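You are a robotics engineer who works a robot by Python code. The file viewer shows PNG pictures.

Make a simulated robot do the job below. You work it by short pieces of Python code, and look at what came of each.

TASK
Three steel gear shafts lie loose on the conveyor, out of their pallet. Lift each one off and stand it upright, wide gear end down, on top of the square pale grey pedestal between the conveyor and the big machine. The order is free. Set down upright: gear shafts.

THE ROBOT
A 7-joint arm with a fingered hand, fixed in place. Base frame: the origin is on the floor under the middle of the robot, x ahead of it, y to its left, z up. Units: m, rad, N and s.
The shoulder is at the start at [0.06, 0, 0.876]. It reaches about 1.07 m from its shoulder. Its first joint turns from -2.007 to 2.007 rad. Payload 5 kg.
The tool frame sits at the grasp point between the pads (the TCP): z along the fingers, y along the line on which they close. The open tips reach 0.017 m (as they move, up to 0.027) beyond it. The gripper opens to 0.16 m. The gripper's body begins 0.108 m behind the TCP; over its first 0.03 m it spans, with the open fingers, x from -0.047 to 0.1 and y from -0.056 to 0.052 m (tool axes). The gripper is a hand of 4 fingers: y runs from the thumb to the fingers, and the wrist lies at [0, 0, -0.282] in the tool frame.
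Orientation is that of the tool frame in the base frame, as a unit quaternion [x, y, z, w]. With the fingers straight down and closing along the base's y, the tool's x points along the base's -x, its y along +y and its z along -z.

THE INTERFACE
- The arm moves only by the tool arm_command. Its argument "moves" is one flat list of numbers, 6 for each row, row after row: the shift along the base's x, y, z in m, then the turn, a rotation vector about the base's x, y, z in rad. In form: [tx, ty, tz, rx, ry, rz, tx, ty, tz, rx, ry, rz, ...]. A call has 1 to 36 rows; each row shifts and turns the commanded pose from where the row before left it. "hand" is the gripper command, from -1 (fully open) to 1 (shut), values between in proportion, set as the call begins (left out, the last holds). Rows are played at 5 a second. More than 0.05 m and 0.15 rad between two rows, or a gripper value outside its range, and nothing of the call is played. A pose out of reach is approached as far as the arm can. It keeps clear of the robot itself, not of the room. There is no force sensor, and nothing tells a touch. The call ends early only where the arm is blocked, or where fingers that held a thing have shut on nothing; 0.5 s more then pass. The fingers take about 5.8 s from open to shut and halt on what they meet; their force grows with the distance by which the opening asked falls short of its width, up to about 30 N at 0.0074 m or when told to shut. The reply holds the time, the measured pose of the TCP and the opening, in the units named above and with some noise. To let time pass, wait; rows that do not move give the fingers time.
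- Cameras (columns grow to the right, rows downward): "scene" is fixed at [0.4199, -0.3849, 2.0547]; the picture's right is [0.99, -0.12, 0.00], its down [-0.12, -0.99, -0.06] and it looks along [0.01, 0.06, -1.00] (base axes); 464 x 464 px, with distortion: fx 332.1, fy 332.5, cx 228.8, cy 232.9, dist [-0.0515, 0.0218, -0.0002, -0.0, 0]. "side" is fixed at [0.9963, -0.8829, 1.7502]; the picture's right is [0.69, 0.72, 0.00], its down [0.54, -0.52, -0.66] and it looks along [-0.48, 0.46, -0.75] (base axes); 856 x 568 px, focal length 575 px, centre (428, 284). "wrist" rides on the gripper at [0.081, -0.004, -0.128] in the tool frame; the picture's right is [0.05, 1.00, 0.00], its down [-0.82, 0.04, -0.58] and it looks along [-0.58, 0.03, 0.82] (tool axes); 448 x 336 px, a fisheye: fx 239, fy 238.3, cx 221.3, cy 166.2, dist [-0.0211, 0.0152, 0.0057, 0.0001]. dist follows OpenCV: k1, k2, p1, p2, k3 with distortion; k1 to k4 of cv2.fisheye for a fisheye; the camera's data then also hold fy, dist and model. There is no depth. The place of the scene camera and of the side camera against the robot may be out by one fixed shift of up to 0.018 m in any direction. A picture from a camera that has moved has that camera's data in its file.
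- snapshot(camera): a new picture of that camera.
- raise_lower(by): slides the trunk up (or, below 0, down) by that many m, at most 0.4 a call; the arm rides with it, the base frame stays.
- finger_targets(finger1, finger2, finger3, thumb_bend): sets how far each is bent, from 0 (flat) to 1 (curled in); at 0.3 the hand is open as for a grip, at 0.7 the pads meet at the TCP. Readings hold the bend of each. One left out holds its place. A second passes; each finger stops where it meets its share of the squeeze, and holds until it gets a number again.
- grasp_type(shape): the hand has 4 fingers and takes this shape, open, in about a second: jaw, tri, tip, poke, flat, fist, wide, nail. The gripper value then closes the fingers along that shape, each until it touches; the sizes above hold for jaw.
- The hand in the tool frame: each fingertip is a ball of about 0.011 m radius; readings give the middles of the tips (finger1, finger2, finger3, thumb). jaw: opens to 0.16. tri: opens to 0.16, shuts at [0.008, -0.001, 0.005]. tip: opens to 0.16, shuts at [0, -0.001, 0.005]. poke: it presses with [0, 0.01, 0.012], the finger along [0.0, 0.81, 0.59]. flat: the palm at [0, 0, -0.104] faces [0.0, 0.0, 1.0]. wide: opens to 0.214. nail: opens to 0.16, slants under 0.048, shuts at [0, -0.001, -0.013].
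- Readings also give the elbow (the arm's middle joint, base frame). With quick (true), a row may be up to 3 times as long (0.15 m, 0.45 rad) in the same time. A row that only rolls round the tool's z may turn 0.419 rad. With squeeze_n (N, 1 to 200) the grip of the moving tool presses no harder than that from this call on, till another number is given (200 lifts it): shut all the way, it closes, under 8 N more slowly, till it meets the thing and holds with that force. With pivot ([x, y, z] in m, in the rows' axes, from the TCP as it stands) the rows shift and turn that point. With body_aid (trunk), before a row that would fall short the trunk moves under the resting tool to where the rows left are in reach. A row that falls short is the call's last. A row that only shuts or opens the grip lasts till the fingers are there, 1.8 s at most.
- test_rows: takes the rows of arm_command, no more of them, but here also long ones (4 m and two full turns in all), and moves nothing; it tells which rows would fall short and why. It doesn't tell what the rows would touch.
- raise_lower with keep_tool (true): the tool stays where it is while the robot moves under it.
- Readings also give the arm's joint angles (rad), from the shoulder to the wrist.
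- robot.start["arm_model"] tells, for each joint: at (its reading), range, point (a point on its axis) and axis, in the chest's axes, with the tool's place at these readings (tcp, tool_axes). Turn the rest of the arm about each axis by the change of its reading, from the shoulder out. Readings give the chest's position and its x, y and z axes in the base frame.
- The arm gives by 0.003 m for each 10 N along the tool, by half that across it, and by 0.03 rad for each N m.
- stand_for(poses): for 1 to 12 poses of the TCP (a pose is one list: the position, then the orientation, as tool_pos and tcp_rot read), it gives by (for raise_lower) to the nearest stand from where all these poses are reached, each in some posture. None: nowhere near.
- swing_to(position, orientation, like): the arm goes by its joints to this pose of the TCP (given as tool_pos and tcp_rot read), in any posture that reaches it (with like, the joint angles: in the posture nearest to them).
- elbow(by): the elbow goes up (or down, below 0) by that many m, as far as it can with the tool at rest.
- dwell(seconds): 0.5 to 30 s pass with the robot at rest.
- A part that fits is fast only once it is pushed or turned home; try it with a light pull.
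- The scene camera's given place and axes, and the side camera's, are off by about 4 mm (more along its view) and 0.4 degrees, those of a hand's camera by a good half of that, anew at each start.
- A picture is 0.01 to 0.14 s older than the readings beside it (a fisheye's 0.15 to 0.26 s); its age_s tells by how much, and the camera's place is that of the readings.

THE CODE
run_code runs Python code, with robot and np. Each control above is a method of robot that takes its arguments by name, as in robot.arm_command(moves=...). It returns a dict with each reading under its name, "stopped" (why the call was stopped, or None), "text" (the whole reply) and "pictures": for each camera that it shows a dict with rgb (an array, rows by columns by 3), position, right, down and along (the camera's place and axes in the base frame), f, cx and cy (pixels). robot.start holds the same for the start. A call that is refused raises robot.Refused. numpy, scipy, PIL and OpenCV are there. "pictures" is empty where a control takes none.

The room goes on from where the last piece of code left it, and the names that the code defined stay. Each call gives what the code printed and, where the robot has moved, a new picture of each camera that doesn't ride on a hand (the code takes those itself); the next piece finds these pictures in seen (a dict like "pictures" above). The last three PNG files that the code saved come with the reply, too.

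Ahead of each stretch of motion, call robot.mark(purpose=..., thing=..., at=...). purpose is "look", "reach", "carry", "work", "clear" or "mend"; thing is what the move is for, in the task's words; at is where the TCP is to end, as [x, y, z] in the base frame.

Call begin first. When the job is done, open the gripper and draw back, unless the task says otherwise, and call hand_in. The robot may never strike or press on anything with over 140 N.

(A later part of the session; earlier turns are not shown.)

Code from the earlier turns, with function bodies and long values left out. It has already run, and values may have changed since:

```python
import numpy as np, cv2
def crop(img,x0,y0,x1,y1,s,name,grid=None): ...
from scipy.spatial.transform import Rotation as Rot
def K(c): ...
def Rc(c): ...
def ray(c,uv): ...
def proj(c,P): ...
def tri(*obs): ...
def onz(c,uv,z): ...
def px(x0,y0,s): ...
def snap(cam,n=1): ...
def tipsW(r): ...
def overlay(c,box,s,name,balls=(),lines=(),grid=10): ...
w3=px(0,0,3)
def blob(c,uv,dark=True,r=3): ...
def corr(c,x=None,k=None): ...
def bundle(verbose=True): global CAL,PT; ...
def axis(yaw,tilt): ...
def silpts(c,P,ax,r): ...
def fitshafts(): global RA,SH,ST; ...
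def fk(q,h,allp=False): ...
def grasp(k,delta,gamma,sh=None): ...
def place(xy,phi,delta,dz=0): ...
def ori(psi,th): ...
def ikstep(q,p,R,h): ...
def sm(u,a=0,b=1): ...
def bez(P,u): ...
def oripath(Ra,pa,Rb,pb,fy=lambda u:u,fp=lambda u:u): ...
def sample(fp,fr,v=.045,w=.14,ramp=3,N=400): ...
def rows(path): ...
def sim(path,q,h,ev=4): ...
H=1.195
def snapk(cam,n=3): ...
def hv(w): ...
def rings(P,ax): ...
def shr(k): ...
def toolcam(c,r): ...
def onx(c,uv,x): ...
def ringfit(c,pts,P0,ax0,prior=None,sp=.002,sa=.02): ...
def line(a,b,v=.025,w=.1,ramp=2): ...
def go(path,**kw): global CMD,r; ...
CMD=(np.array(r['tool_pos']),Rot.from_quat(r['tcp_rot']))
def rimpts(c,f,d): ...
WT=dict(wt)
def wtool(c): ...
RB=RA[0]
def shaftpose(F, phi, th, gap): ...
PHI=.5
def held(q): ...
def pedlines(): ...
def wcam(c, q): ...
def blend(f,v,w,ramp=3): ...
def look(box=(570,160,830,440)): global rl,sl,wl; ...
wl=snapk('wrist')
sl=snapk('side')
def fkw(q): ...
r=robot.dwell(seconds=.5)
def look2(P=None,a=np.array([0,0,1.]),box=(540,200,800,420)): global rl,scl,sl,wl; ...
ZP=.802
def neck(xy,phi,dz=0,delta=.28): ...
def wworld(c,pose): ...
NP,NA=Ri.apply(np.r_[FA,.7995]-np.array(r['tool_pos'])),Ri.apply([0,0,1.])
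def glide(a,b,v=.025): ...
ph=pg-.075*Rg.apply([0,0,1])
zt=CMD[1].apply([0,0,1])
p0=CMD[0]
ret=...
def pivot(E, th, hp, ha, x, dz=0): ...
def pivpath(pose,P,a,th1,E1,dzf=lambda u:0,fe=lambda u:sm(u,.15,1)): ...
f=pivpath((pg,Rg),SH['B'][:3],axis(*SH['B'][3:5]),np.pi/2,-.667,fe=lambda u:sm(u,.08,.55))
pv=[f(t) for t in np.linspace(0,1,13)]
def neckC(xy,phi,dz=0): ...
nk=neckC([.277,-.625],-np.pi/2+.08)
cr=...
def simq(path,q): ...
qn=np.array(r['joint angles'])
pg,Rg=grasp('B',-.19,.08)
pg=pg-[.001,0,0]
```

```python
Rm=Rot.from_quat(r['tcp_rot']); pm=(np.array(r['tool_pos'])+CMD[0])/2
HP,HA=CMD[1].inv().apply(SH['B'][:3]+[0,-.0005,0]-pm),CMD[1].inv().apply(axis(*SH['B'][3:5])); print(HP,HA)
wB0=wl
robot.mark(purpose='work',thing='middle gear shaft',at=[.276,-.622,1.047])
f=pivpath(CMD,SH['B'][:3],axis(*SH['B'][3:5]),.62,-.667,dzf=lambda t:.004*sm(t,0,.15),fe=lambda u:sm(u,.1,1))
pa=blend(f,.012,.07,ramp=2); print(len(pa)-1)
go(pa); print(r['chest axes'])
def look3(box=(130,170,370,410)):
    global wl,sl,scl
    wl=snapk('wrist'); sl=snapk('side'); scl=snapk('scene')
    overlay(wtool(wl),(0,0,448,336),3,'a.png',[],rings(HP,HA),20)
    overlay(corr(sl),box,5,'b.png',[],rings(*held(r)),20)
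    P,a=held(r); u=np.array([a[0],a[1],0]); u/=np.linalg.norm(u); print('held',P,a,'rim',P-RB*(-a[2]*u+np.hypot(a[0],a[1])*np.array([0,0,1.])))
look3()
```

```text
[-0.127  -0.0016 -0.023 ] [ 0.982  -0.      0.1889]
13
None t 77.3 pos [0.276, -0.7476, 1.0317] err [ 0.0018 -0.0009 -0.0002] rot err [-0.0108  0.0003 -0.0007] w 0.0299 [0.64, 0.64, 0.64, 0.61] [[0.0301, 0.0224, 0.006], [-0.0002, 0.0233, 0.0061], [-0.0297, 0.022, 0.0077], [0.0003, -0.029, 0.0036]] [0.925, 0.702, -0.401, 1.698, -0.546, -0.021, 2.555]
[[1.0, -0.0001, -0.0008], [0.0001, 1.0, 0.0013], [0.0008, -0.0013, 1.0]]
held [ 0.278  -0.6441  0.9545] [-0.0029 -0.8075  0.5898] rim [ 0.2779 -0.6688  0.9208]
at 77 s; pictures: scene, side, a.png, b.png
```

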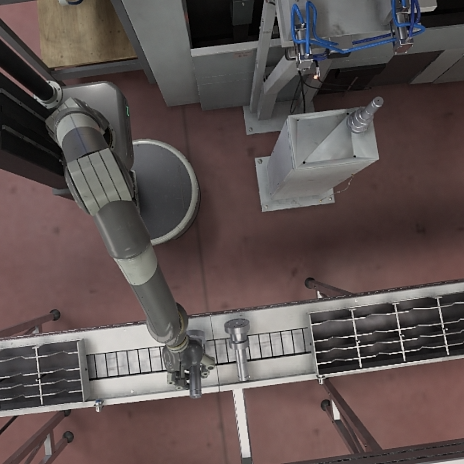

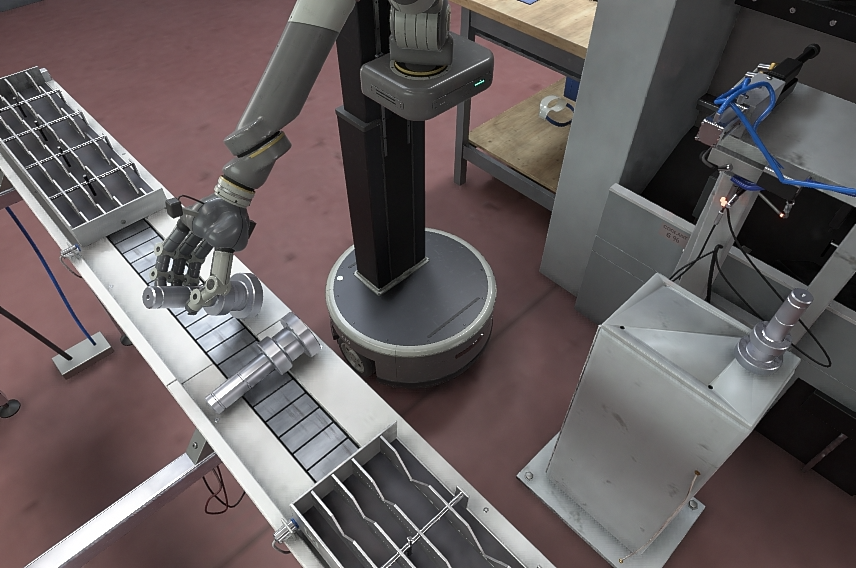

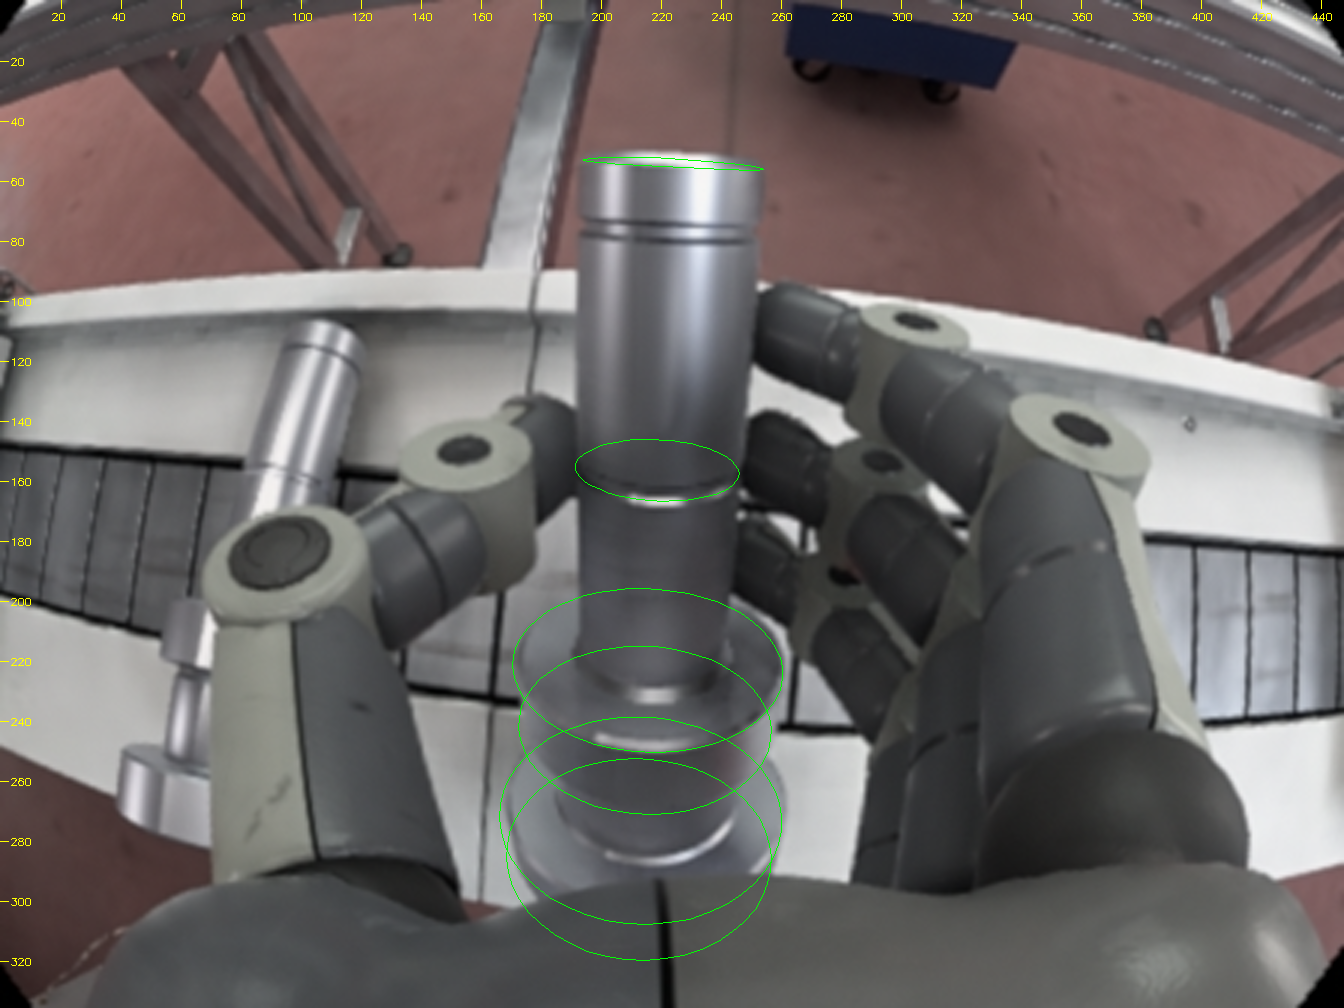

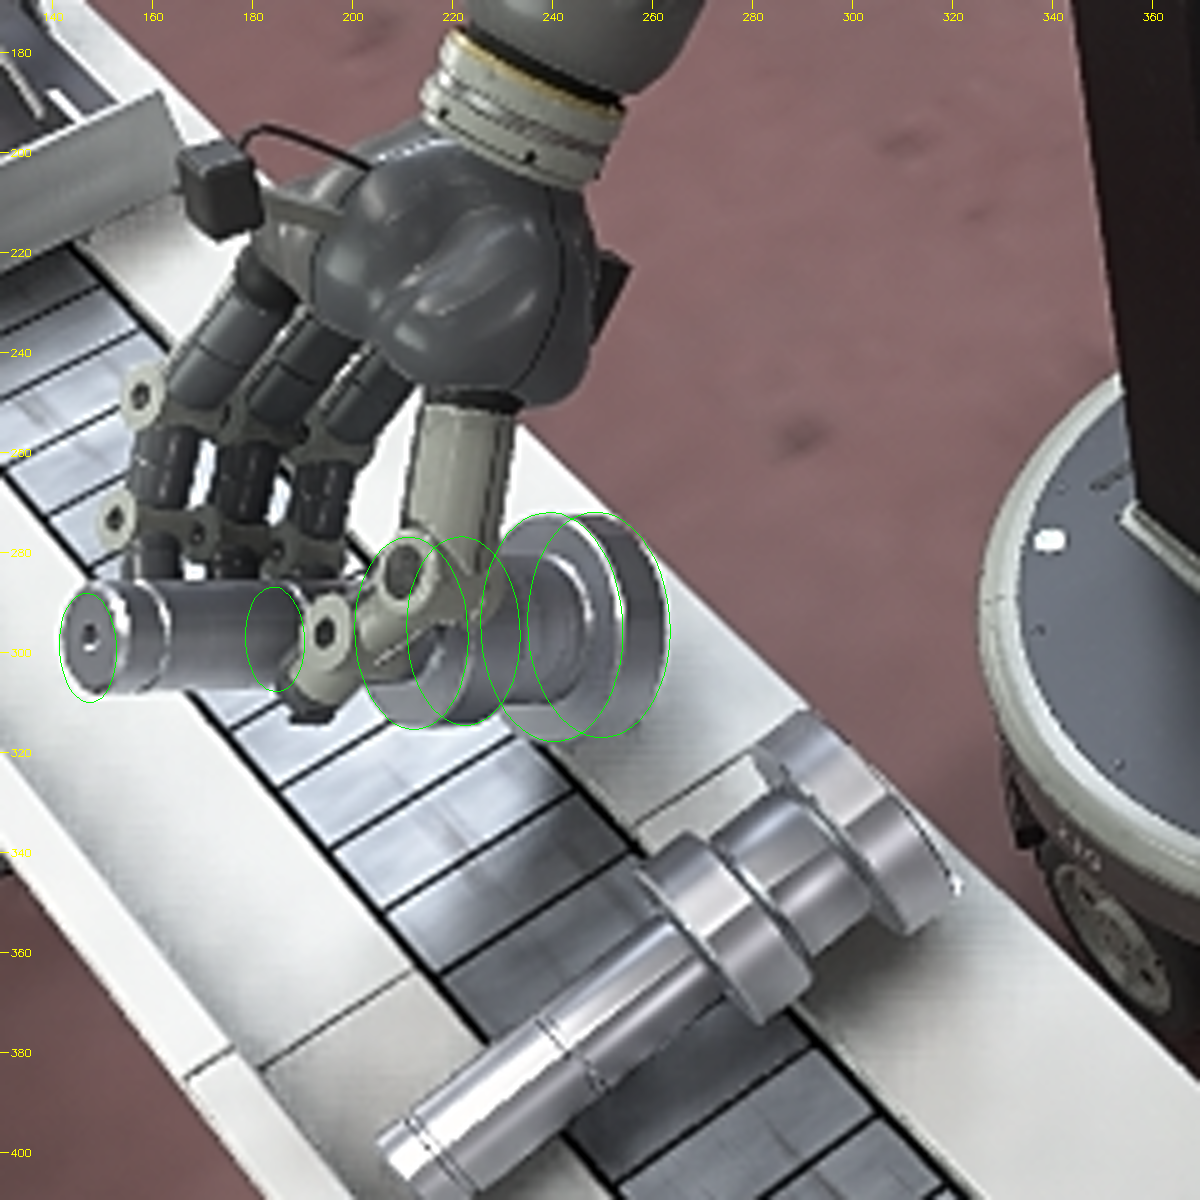

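```python
Pc,ac=CMD[0]+CMD[1].apply(HP),CMD[1].apply(HA)
f=pivpath(CMD,Pc,ac,np.pi/2+.008,None,dzf=lambda t:-.008*sm(t,0,.45))
pa=blend(f,.012,.065,ramp=3); print(len(pa)-1,robot.test_rows(moves=rows(pa))['text'])
go(pa); print(r['chest axes'],r['elbow']); look3((150,130,390,370))
```

```text
18 every row is in reach
fingertips at the last pose, as now bent (base frame): [[0.252, -0.624, 1.074], [0.253, -0.63, 1.044], [0.254, -0.637, 1.015], [0.305, -0.623, 1.044]]
None t 81.3 pos [0.2742, -0.6276, 1.048] err [-0.0003 -0.005   0.0054] rot err [-0.0032 -0.0047 -0.0053] w 0.0301 [0.64, 0.64, 0.64, 0.61] [[0.0304, 0.0235, 0.0059], [-0.0002, 0.0233, 0.0061], [-0.0297, 0.022, 0.0077], [0.0003, -0.029, 0.0036]] [0.117, 1.475, -0.967, 2.126, 1.265, -1.26, 2.679]
[[1.0, -0.0004, 0.0001], [0.0004, 1.0, 0.0008], [-0.0001, -0.0008, 1.0]] [0.4411, -0.0776, 1.2097]
held [ 0.2765 -0.6304  0.919 ] [-0.0046  0.0113  0.9999] rim [ 0.2606 -0.5918  0.9184]
at 81 s; pictures: scene, side, a.png, b.png
```

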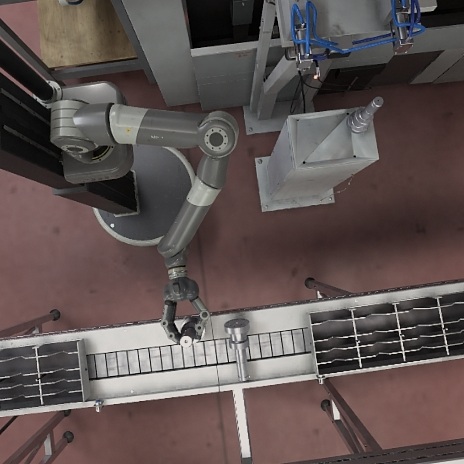

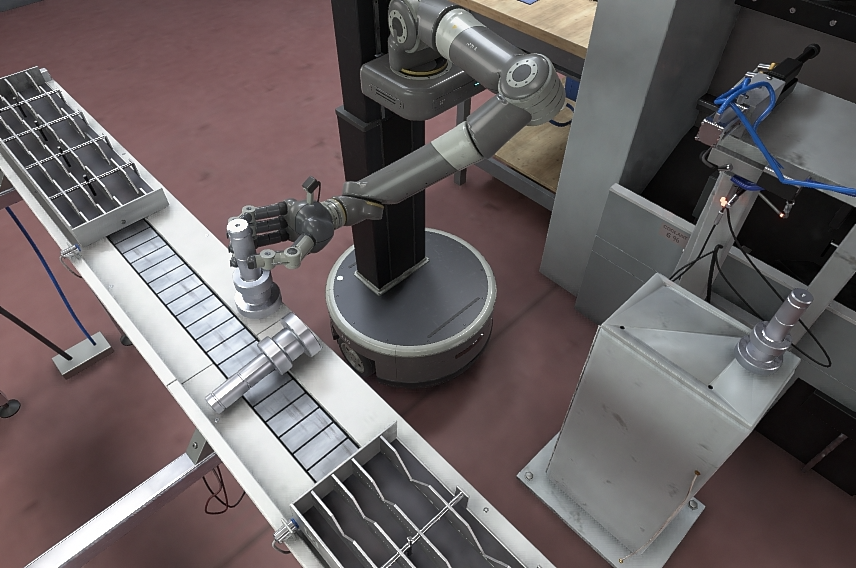

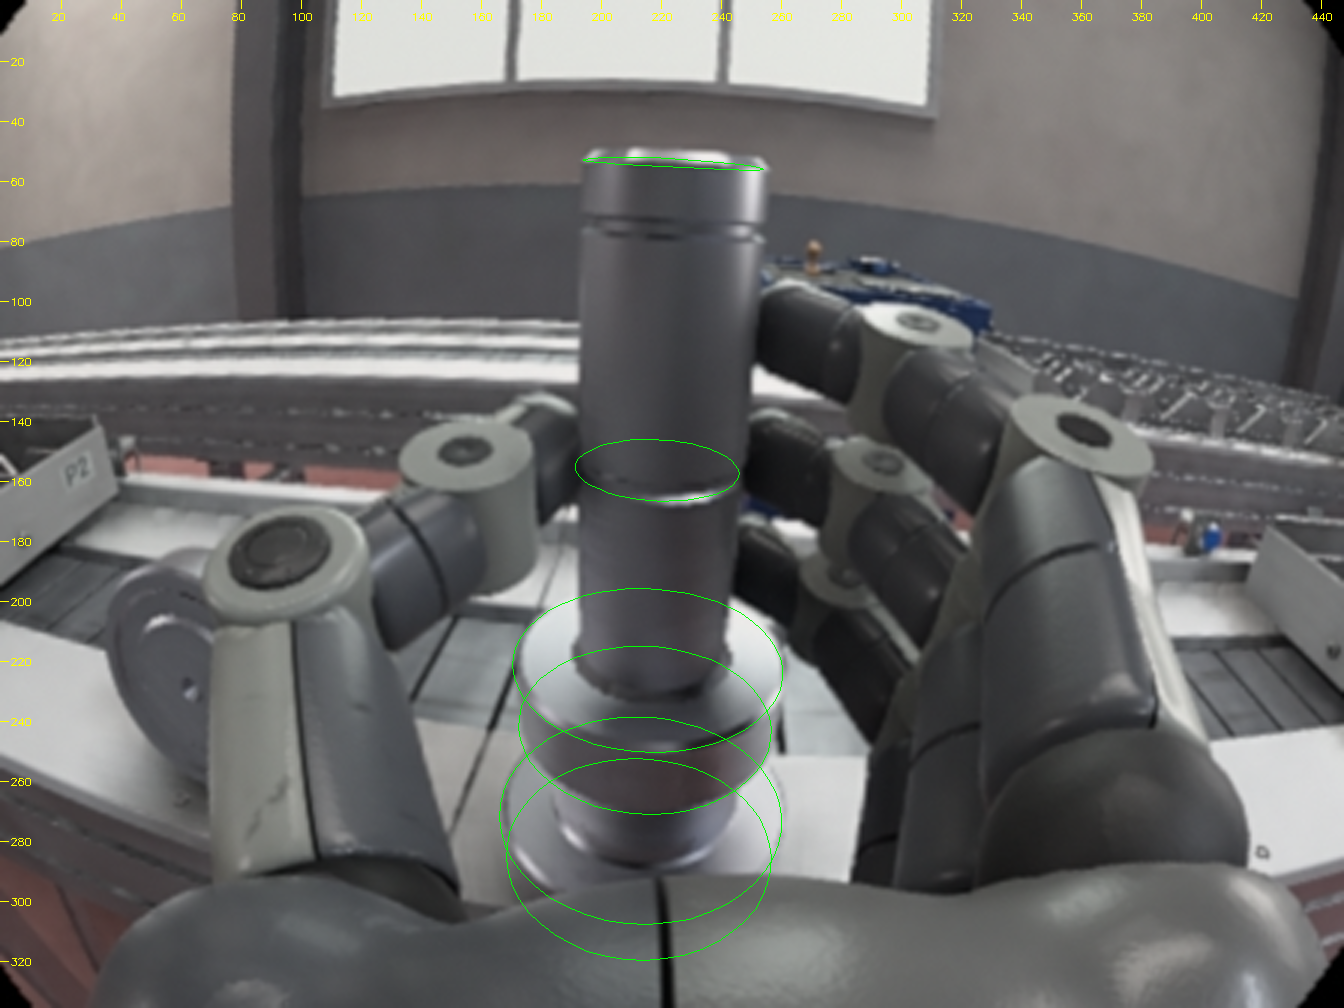

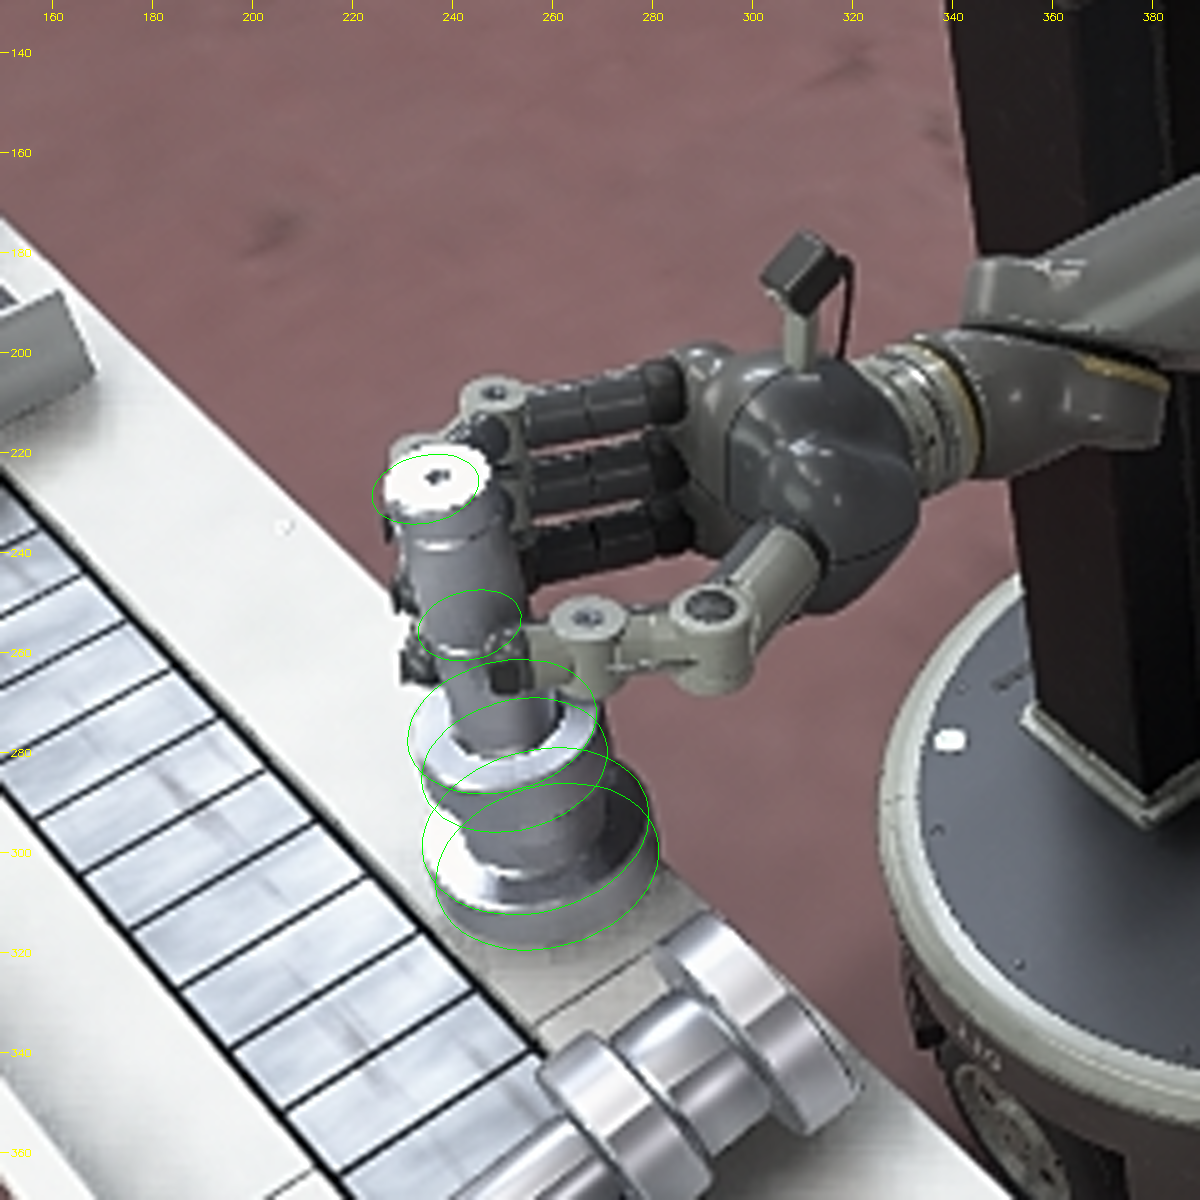

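```python
FB=np.array([.2765,-.629]); YB=-np.pi/2+.3
def neckC(xy,phi,dz=0):
    p,R=neck(xy,phi,dz); return p+[0,0,.919+.0422-(ZP+.0435)],R
def slide(a0,b0,n=18):
    dv=(b0[1]*a0[1].inv()).as_rotvec(); d=b0[0]-a0[0]
    return [(a0[0]+d*[sm(u,0,.15),sm(u,0,.15),sm(u,.52,1)],Rot.from_rotvec(dv*sm(u,.15,.9))*a0[1]) for u in np.linspace(0,1,n+1)]
nk=neckC(FB,YB); print(nk[0],CMD[0]); pa=slide(CMD,nk); print(robot.test_rows(moves=rows(pa))['text'])
robot.mark(purpose='reach',thing='middle gear shaft',at=nk[0].tolist())
go(pa,hand=hv(.1)); print(r['chest axes']); look2(np.r_[FB,.917],box=(170,170,410,410))
```

```text
[ 0.2747 -0.6266  0.9626] [ 0.2745 -0.6226  1.0426]
every row is in reach
fingertips at the last pose, as now bent (base frame): [[0.257, -0.647, 0.99], [0.255, -0.639, 0.961], [0.254, -0.632, 0.932], [0.304, -0.621, 0.962]]
None t 85.2 pos [0.2763, -0.6265, 0.9629] err [0.0016 0.0001 0.0003] rot err [ 0.0036 -0.0023  0.0008] w 0.0995 [0.45, 0.45, 0.45, 0.45] [[0.0299, 0.0606, 0.0077], [-0.0007, 0.0606, 0.0057], [-0.0302, 0.0603, 0.0057], [-0.0002, -0.0619, 0.0031]] [0.496, 1.068, -0.754, 2.211, 0.482, -1.335, 2.62]
[[1.0, 0.0, -0.0002], [0.0, 1.0, 0.0], [0.0002, 0.0, 1.0]]
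at 85 s; pictures: scene, side, a.png, b.png
```

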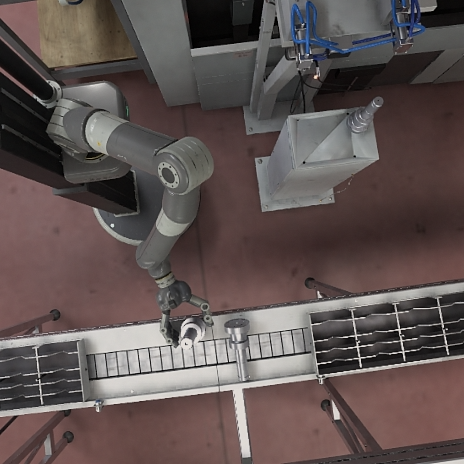

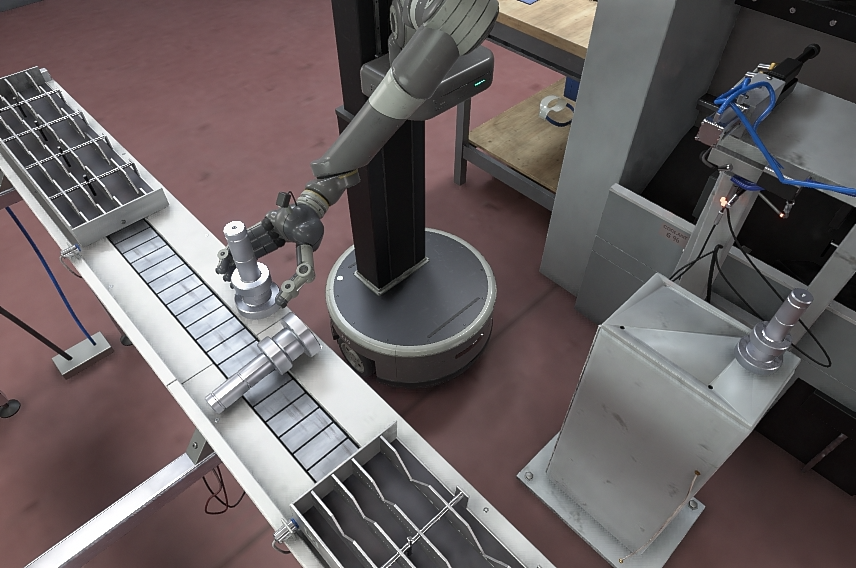

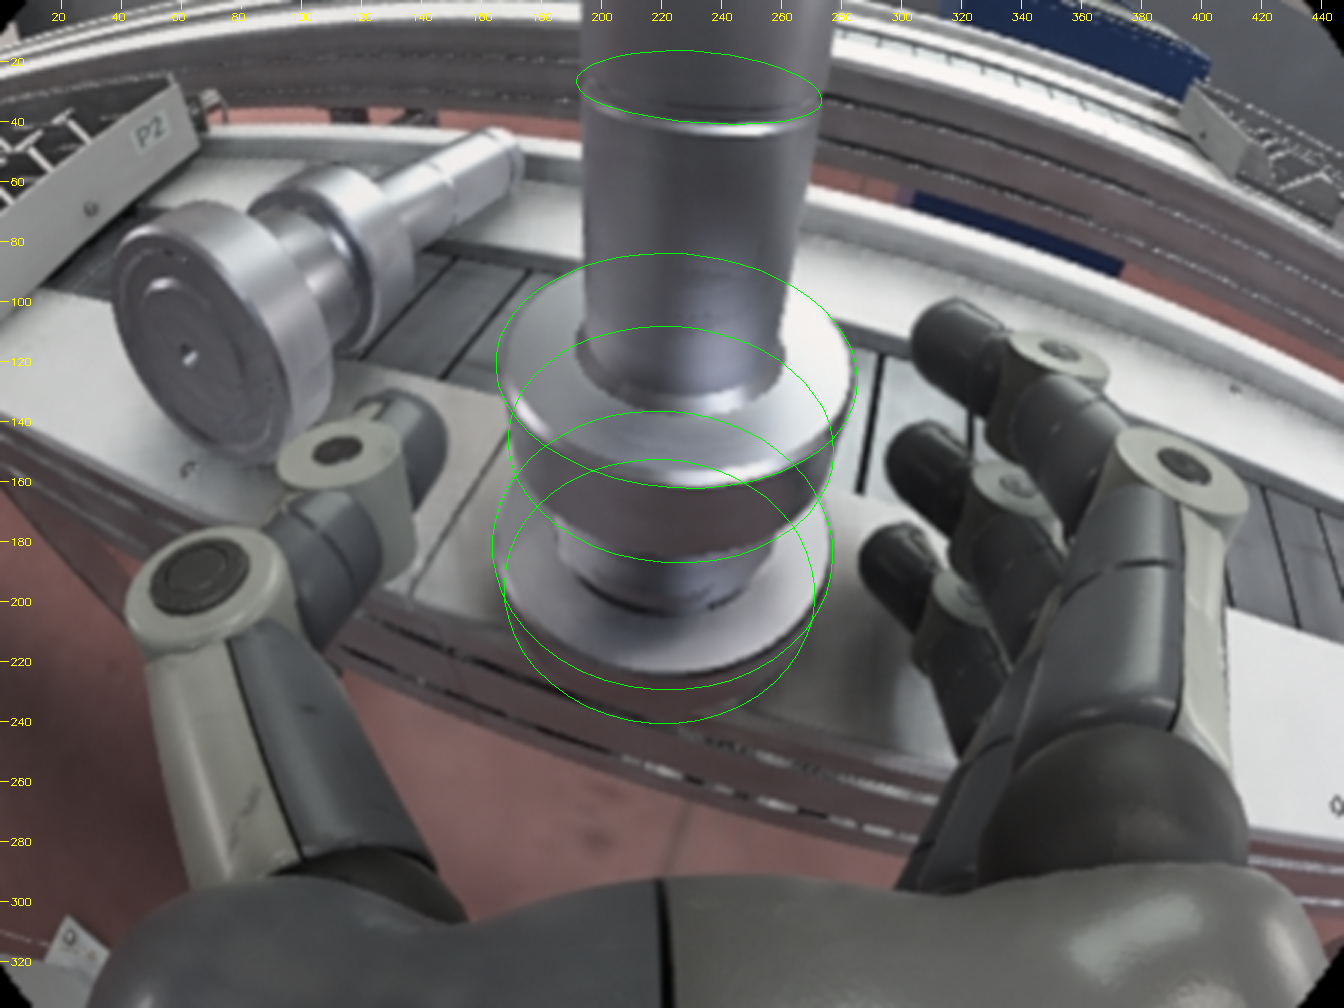

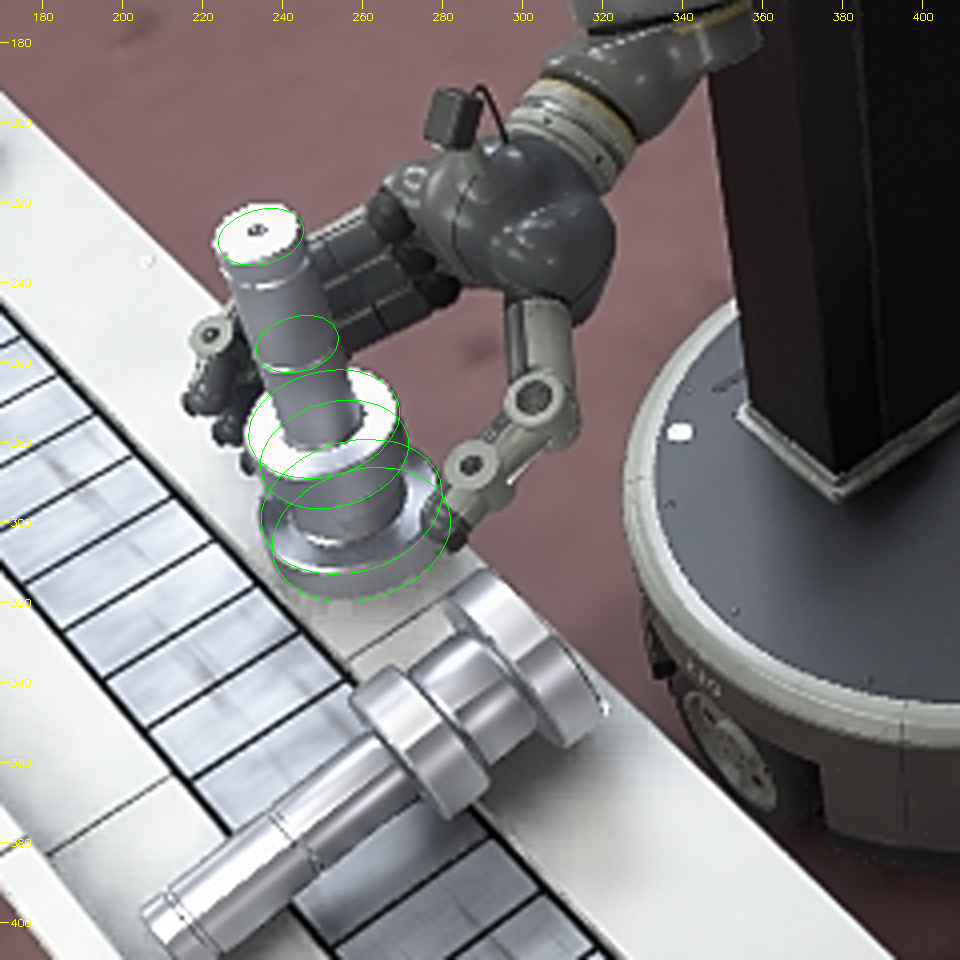

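```python
g_=(CMD[0]+CMD[1].apply([0,.001,.002]),CMD[1])
go([CMD,g_,g_],hand=1); rg=r; zg=CMD[0][2]
ft=np.array(r['fingertips']); print('span',ft[1,1]-ft[3,1])
PB_=[.905,-.038]; PHB=.35
if ft[1,1]-ft[3,1]<.074:
    robot.mark(purpose='carry',thing='middle gear shaft',at=neck(PB_,PHB,-.002)[0].tolist())
    go(line(CMD,(CMD[0]+[0,0,.02],CMD[1]),v=.005,ramp=1)); print(r['chest axes'])
Rr=Rot.from_quat(r['tcp_rot']); look2(np.array(r['tool_pos'])+Rr.apply(NP),Rr.apply(NA),box=(170,170,410,410))
```

```text
None t 86.1 pos [0.2763, -0.6273, 0.9631] err [0.002  0.0014 0.0011] rot err [ 0.0026 -0.0016  0.0021] w 0.0862 [0.49, 0.5, 0.49, 0.48] [[0.0302, 0.0528, 0.007], [0.0002, 0.0508, 0.0063], [-0.0296, 0.0515, 0.0061], [-0.0003, -0.0571, 0.005]] [0.499, 1.072, -0.754, 2.204, 0.478, -1.333, 2.62]
span 0.1079
at 87 s; pictures: scene, side, a.png, b.png
```

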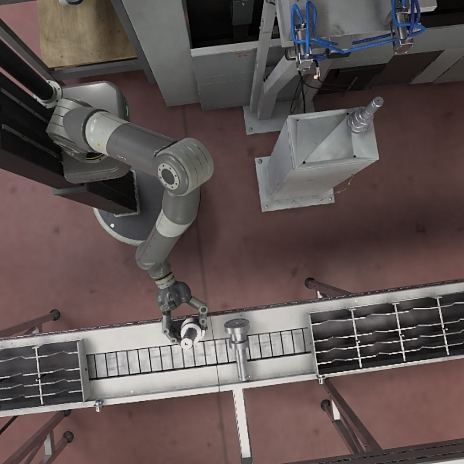

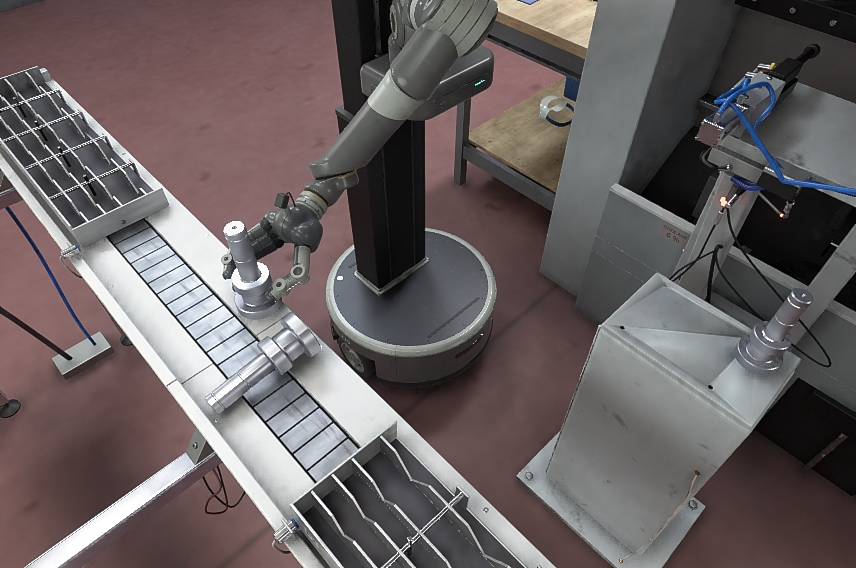

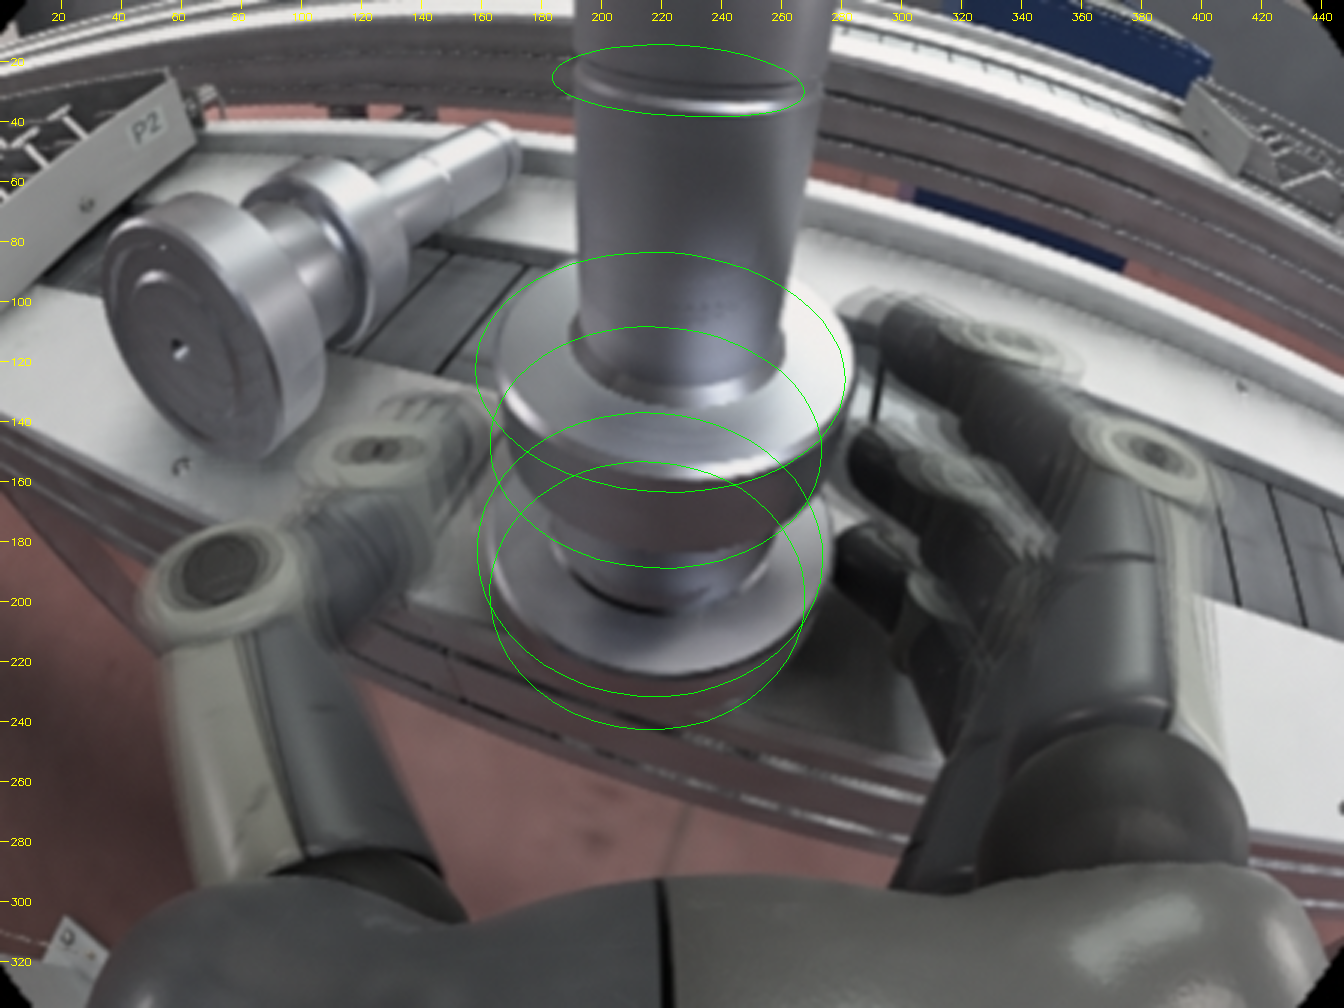

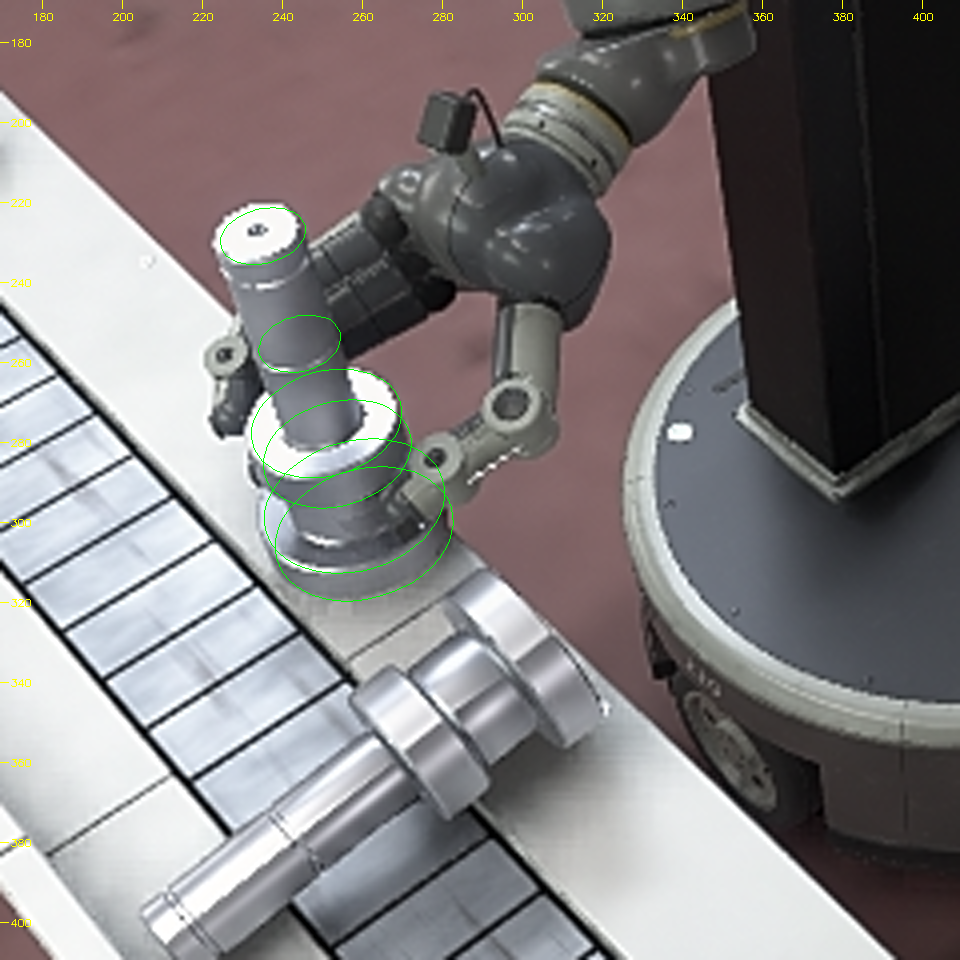

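```python
r=robot.dwell(seconds=1.3); ft=np.array(r['fingertips']); print(ft,'span',ft[1,1]-ft[3,1],r['tool_pos']); rg=r
if ft[1,1]-ft[3,1]<.074:
    robot.mark(purpose='carry',thing='middle gear shaft',at=neck(PB_,PHB,-.002)[0].tolist())
    go(line(CMD,(CMD[0]+[0,0,.02],CMD[1]),v=.005,ramp=1)); print(r['chest axes'])
Rr=Rot.from_quat(r['tcp_rot']); look2(np.array(r['tool_pos'])+Rr.apply(NP),Rr.apply(NA),box=(170,170,410,410))
```

```text
[[ 0.0286  0.0393  0.0049]
 [ 0.      0.0334  0.0056]
 [-0.0295  0.0496  0.006 ]
 [ 0.0004 -0.0377  0.0037]] span 0.0711 [0.2742, -0.6286, 0.9614]
None t 91.0 pos [0.2744, -0.629, 0.9832] err [ 0.0001 -0.0003  0.0012] rot err [ 0.0072 -0.      0.0029] w 0.0549 [0.56, 0.59, 0.51, 0.57] [[0.0286, 0.0393, 0.0049], [0.0, 0.0334, 0.0056], [-0.0299, 0.0475, 0.0054], [0.0004, -0.0377, 0.0037]] [0.482, 1.014, -0.785, 2.232, 0.429, -1.302, 2.608]
[[1.0, 0.0, -0.0008], [0.0, 1.0, 0.0019], [0.0008, -0.0019, 1.0]]
at 91 s; pictures: scene, side, a.png, b.png
```

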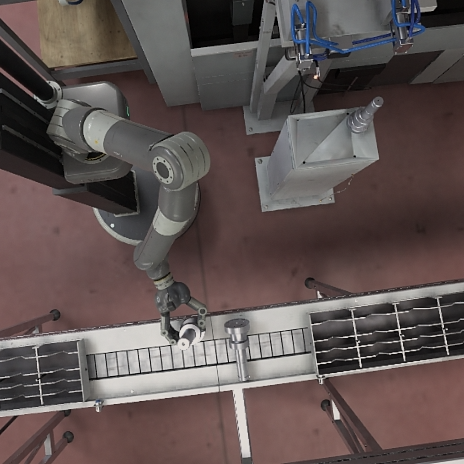

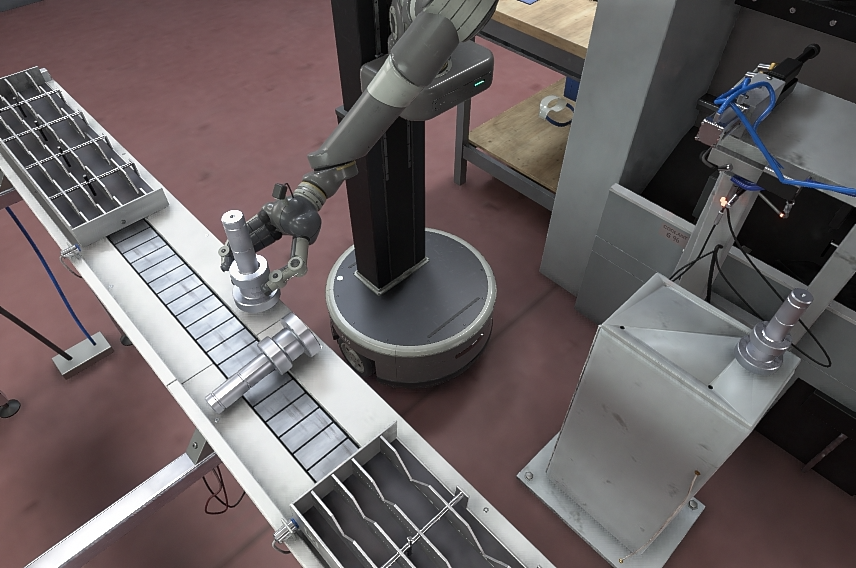

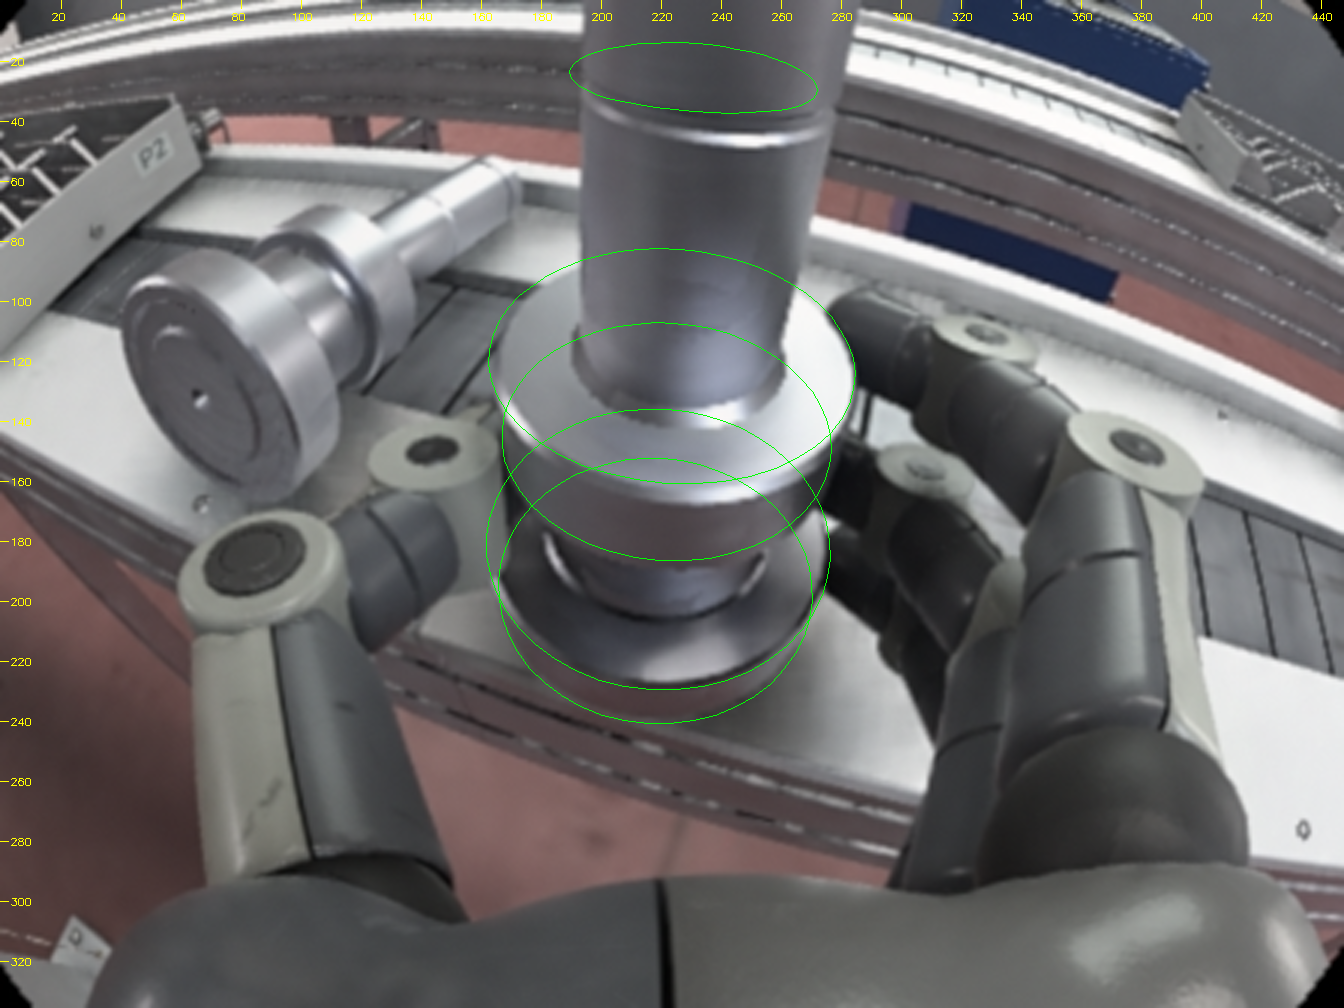

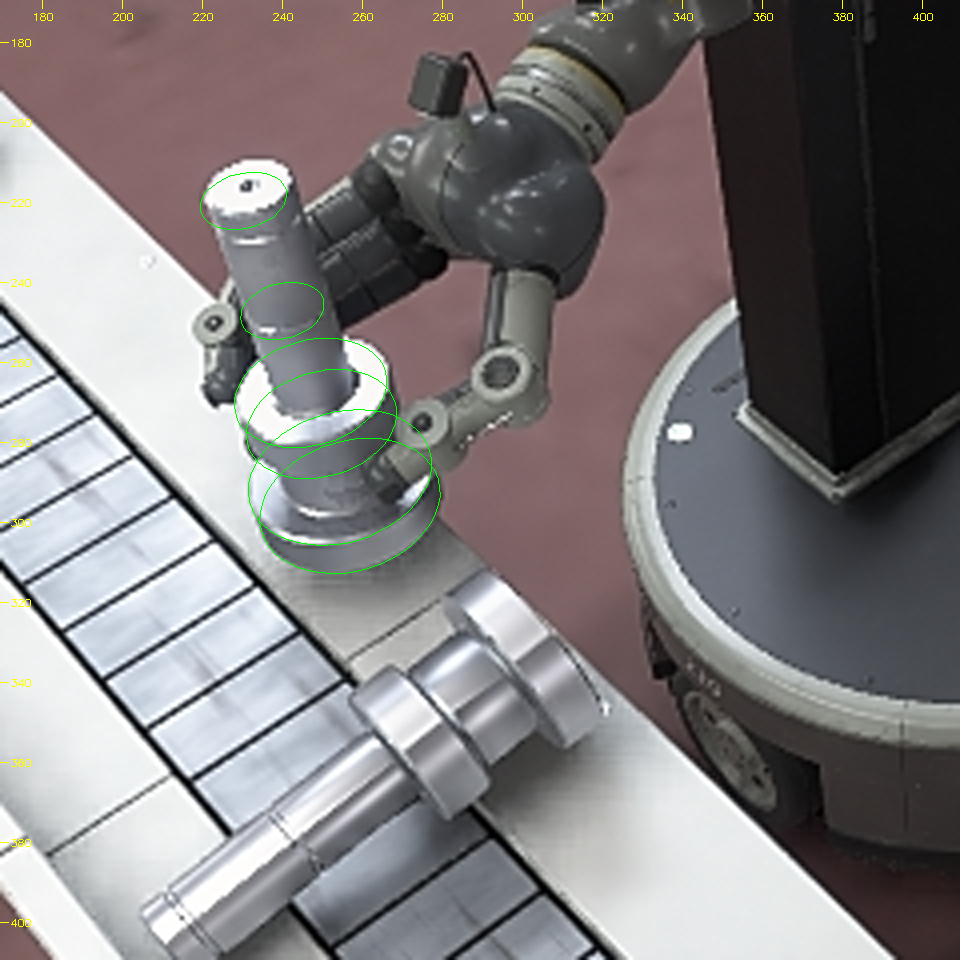

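```python
def prof(c):
    g=c['rgb'].astype(float).mean(2); out=[]
    for (u0,u1,v0,v1,sgn) in[(238,252,25,70,1)]:
        p=g[v0:v1,u0:u1].mean(1); p=p-np.median(p); w_=np.clip(p-.5*p.max(),0,None); out.append(v0+(w_*np.arange(len(p))).sum()/w_.sum())
    p=np.abs(np.diff(g[218:236,214:228].mean(1))); w_=np.clip(p-.5*p.max(),0,None); out.append(218.5+(w_*np.arange(len(p))).sum()/w_.sum())
    return np.round(out,2)
print(prof(wl)); r=robot.dwell(seconds=1.0); w2=snapk('wrist'); print(prof(w2))
dd={'g':[(581,85),(740,138),(835,112)],'t2':[(490,365),(570,462),(700,500),(800,465),(855,380)],'b2':[(570,532),(680,563),(770,545)],'t1':[(497,590),(570,660),(675,685),(770,652),(828,560)]}
print(ringfit(WT,rimpts(WT,w3,dd),NP,NA,sp=.005,sa=.05),NP,NA)
```

```text
[ 46.18 226.73]
[ 46.25 226.75]
(array([-0.043 , -0.0008,  0.0179]), array([ 0.9471,  0.0219, -0.3201]), array([ 0.5,  0.9,  1.1,  1.9, -1.8,  2.1, -2. , -1. , -1.4, -0.9,  1.1,
        1. , -0.6,  0.6,  0.5,  1.5,  0.2, -0.1,  0.9, -1. ,  0.2])) [-0.0442 -0.0004  0.0134] [ 0.9611 -0.     -0.2764]
at 92 s; pictures: scene, side
```

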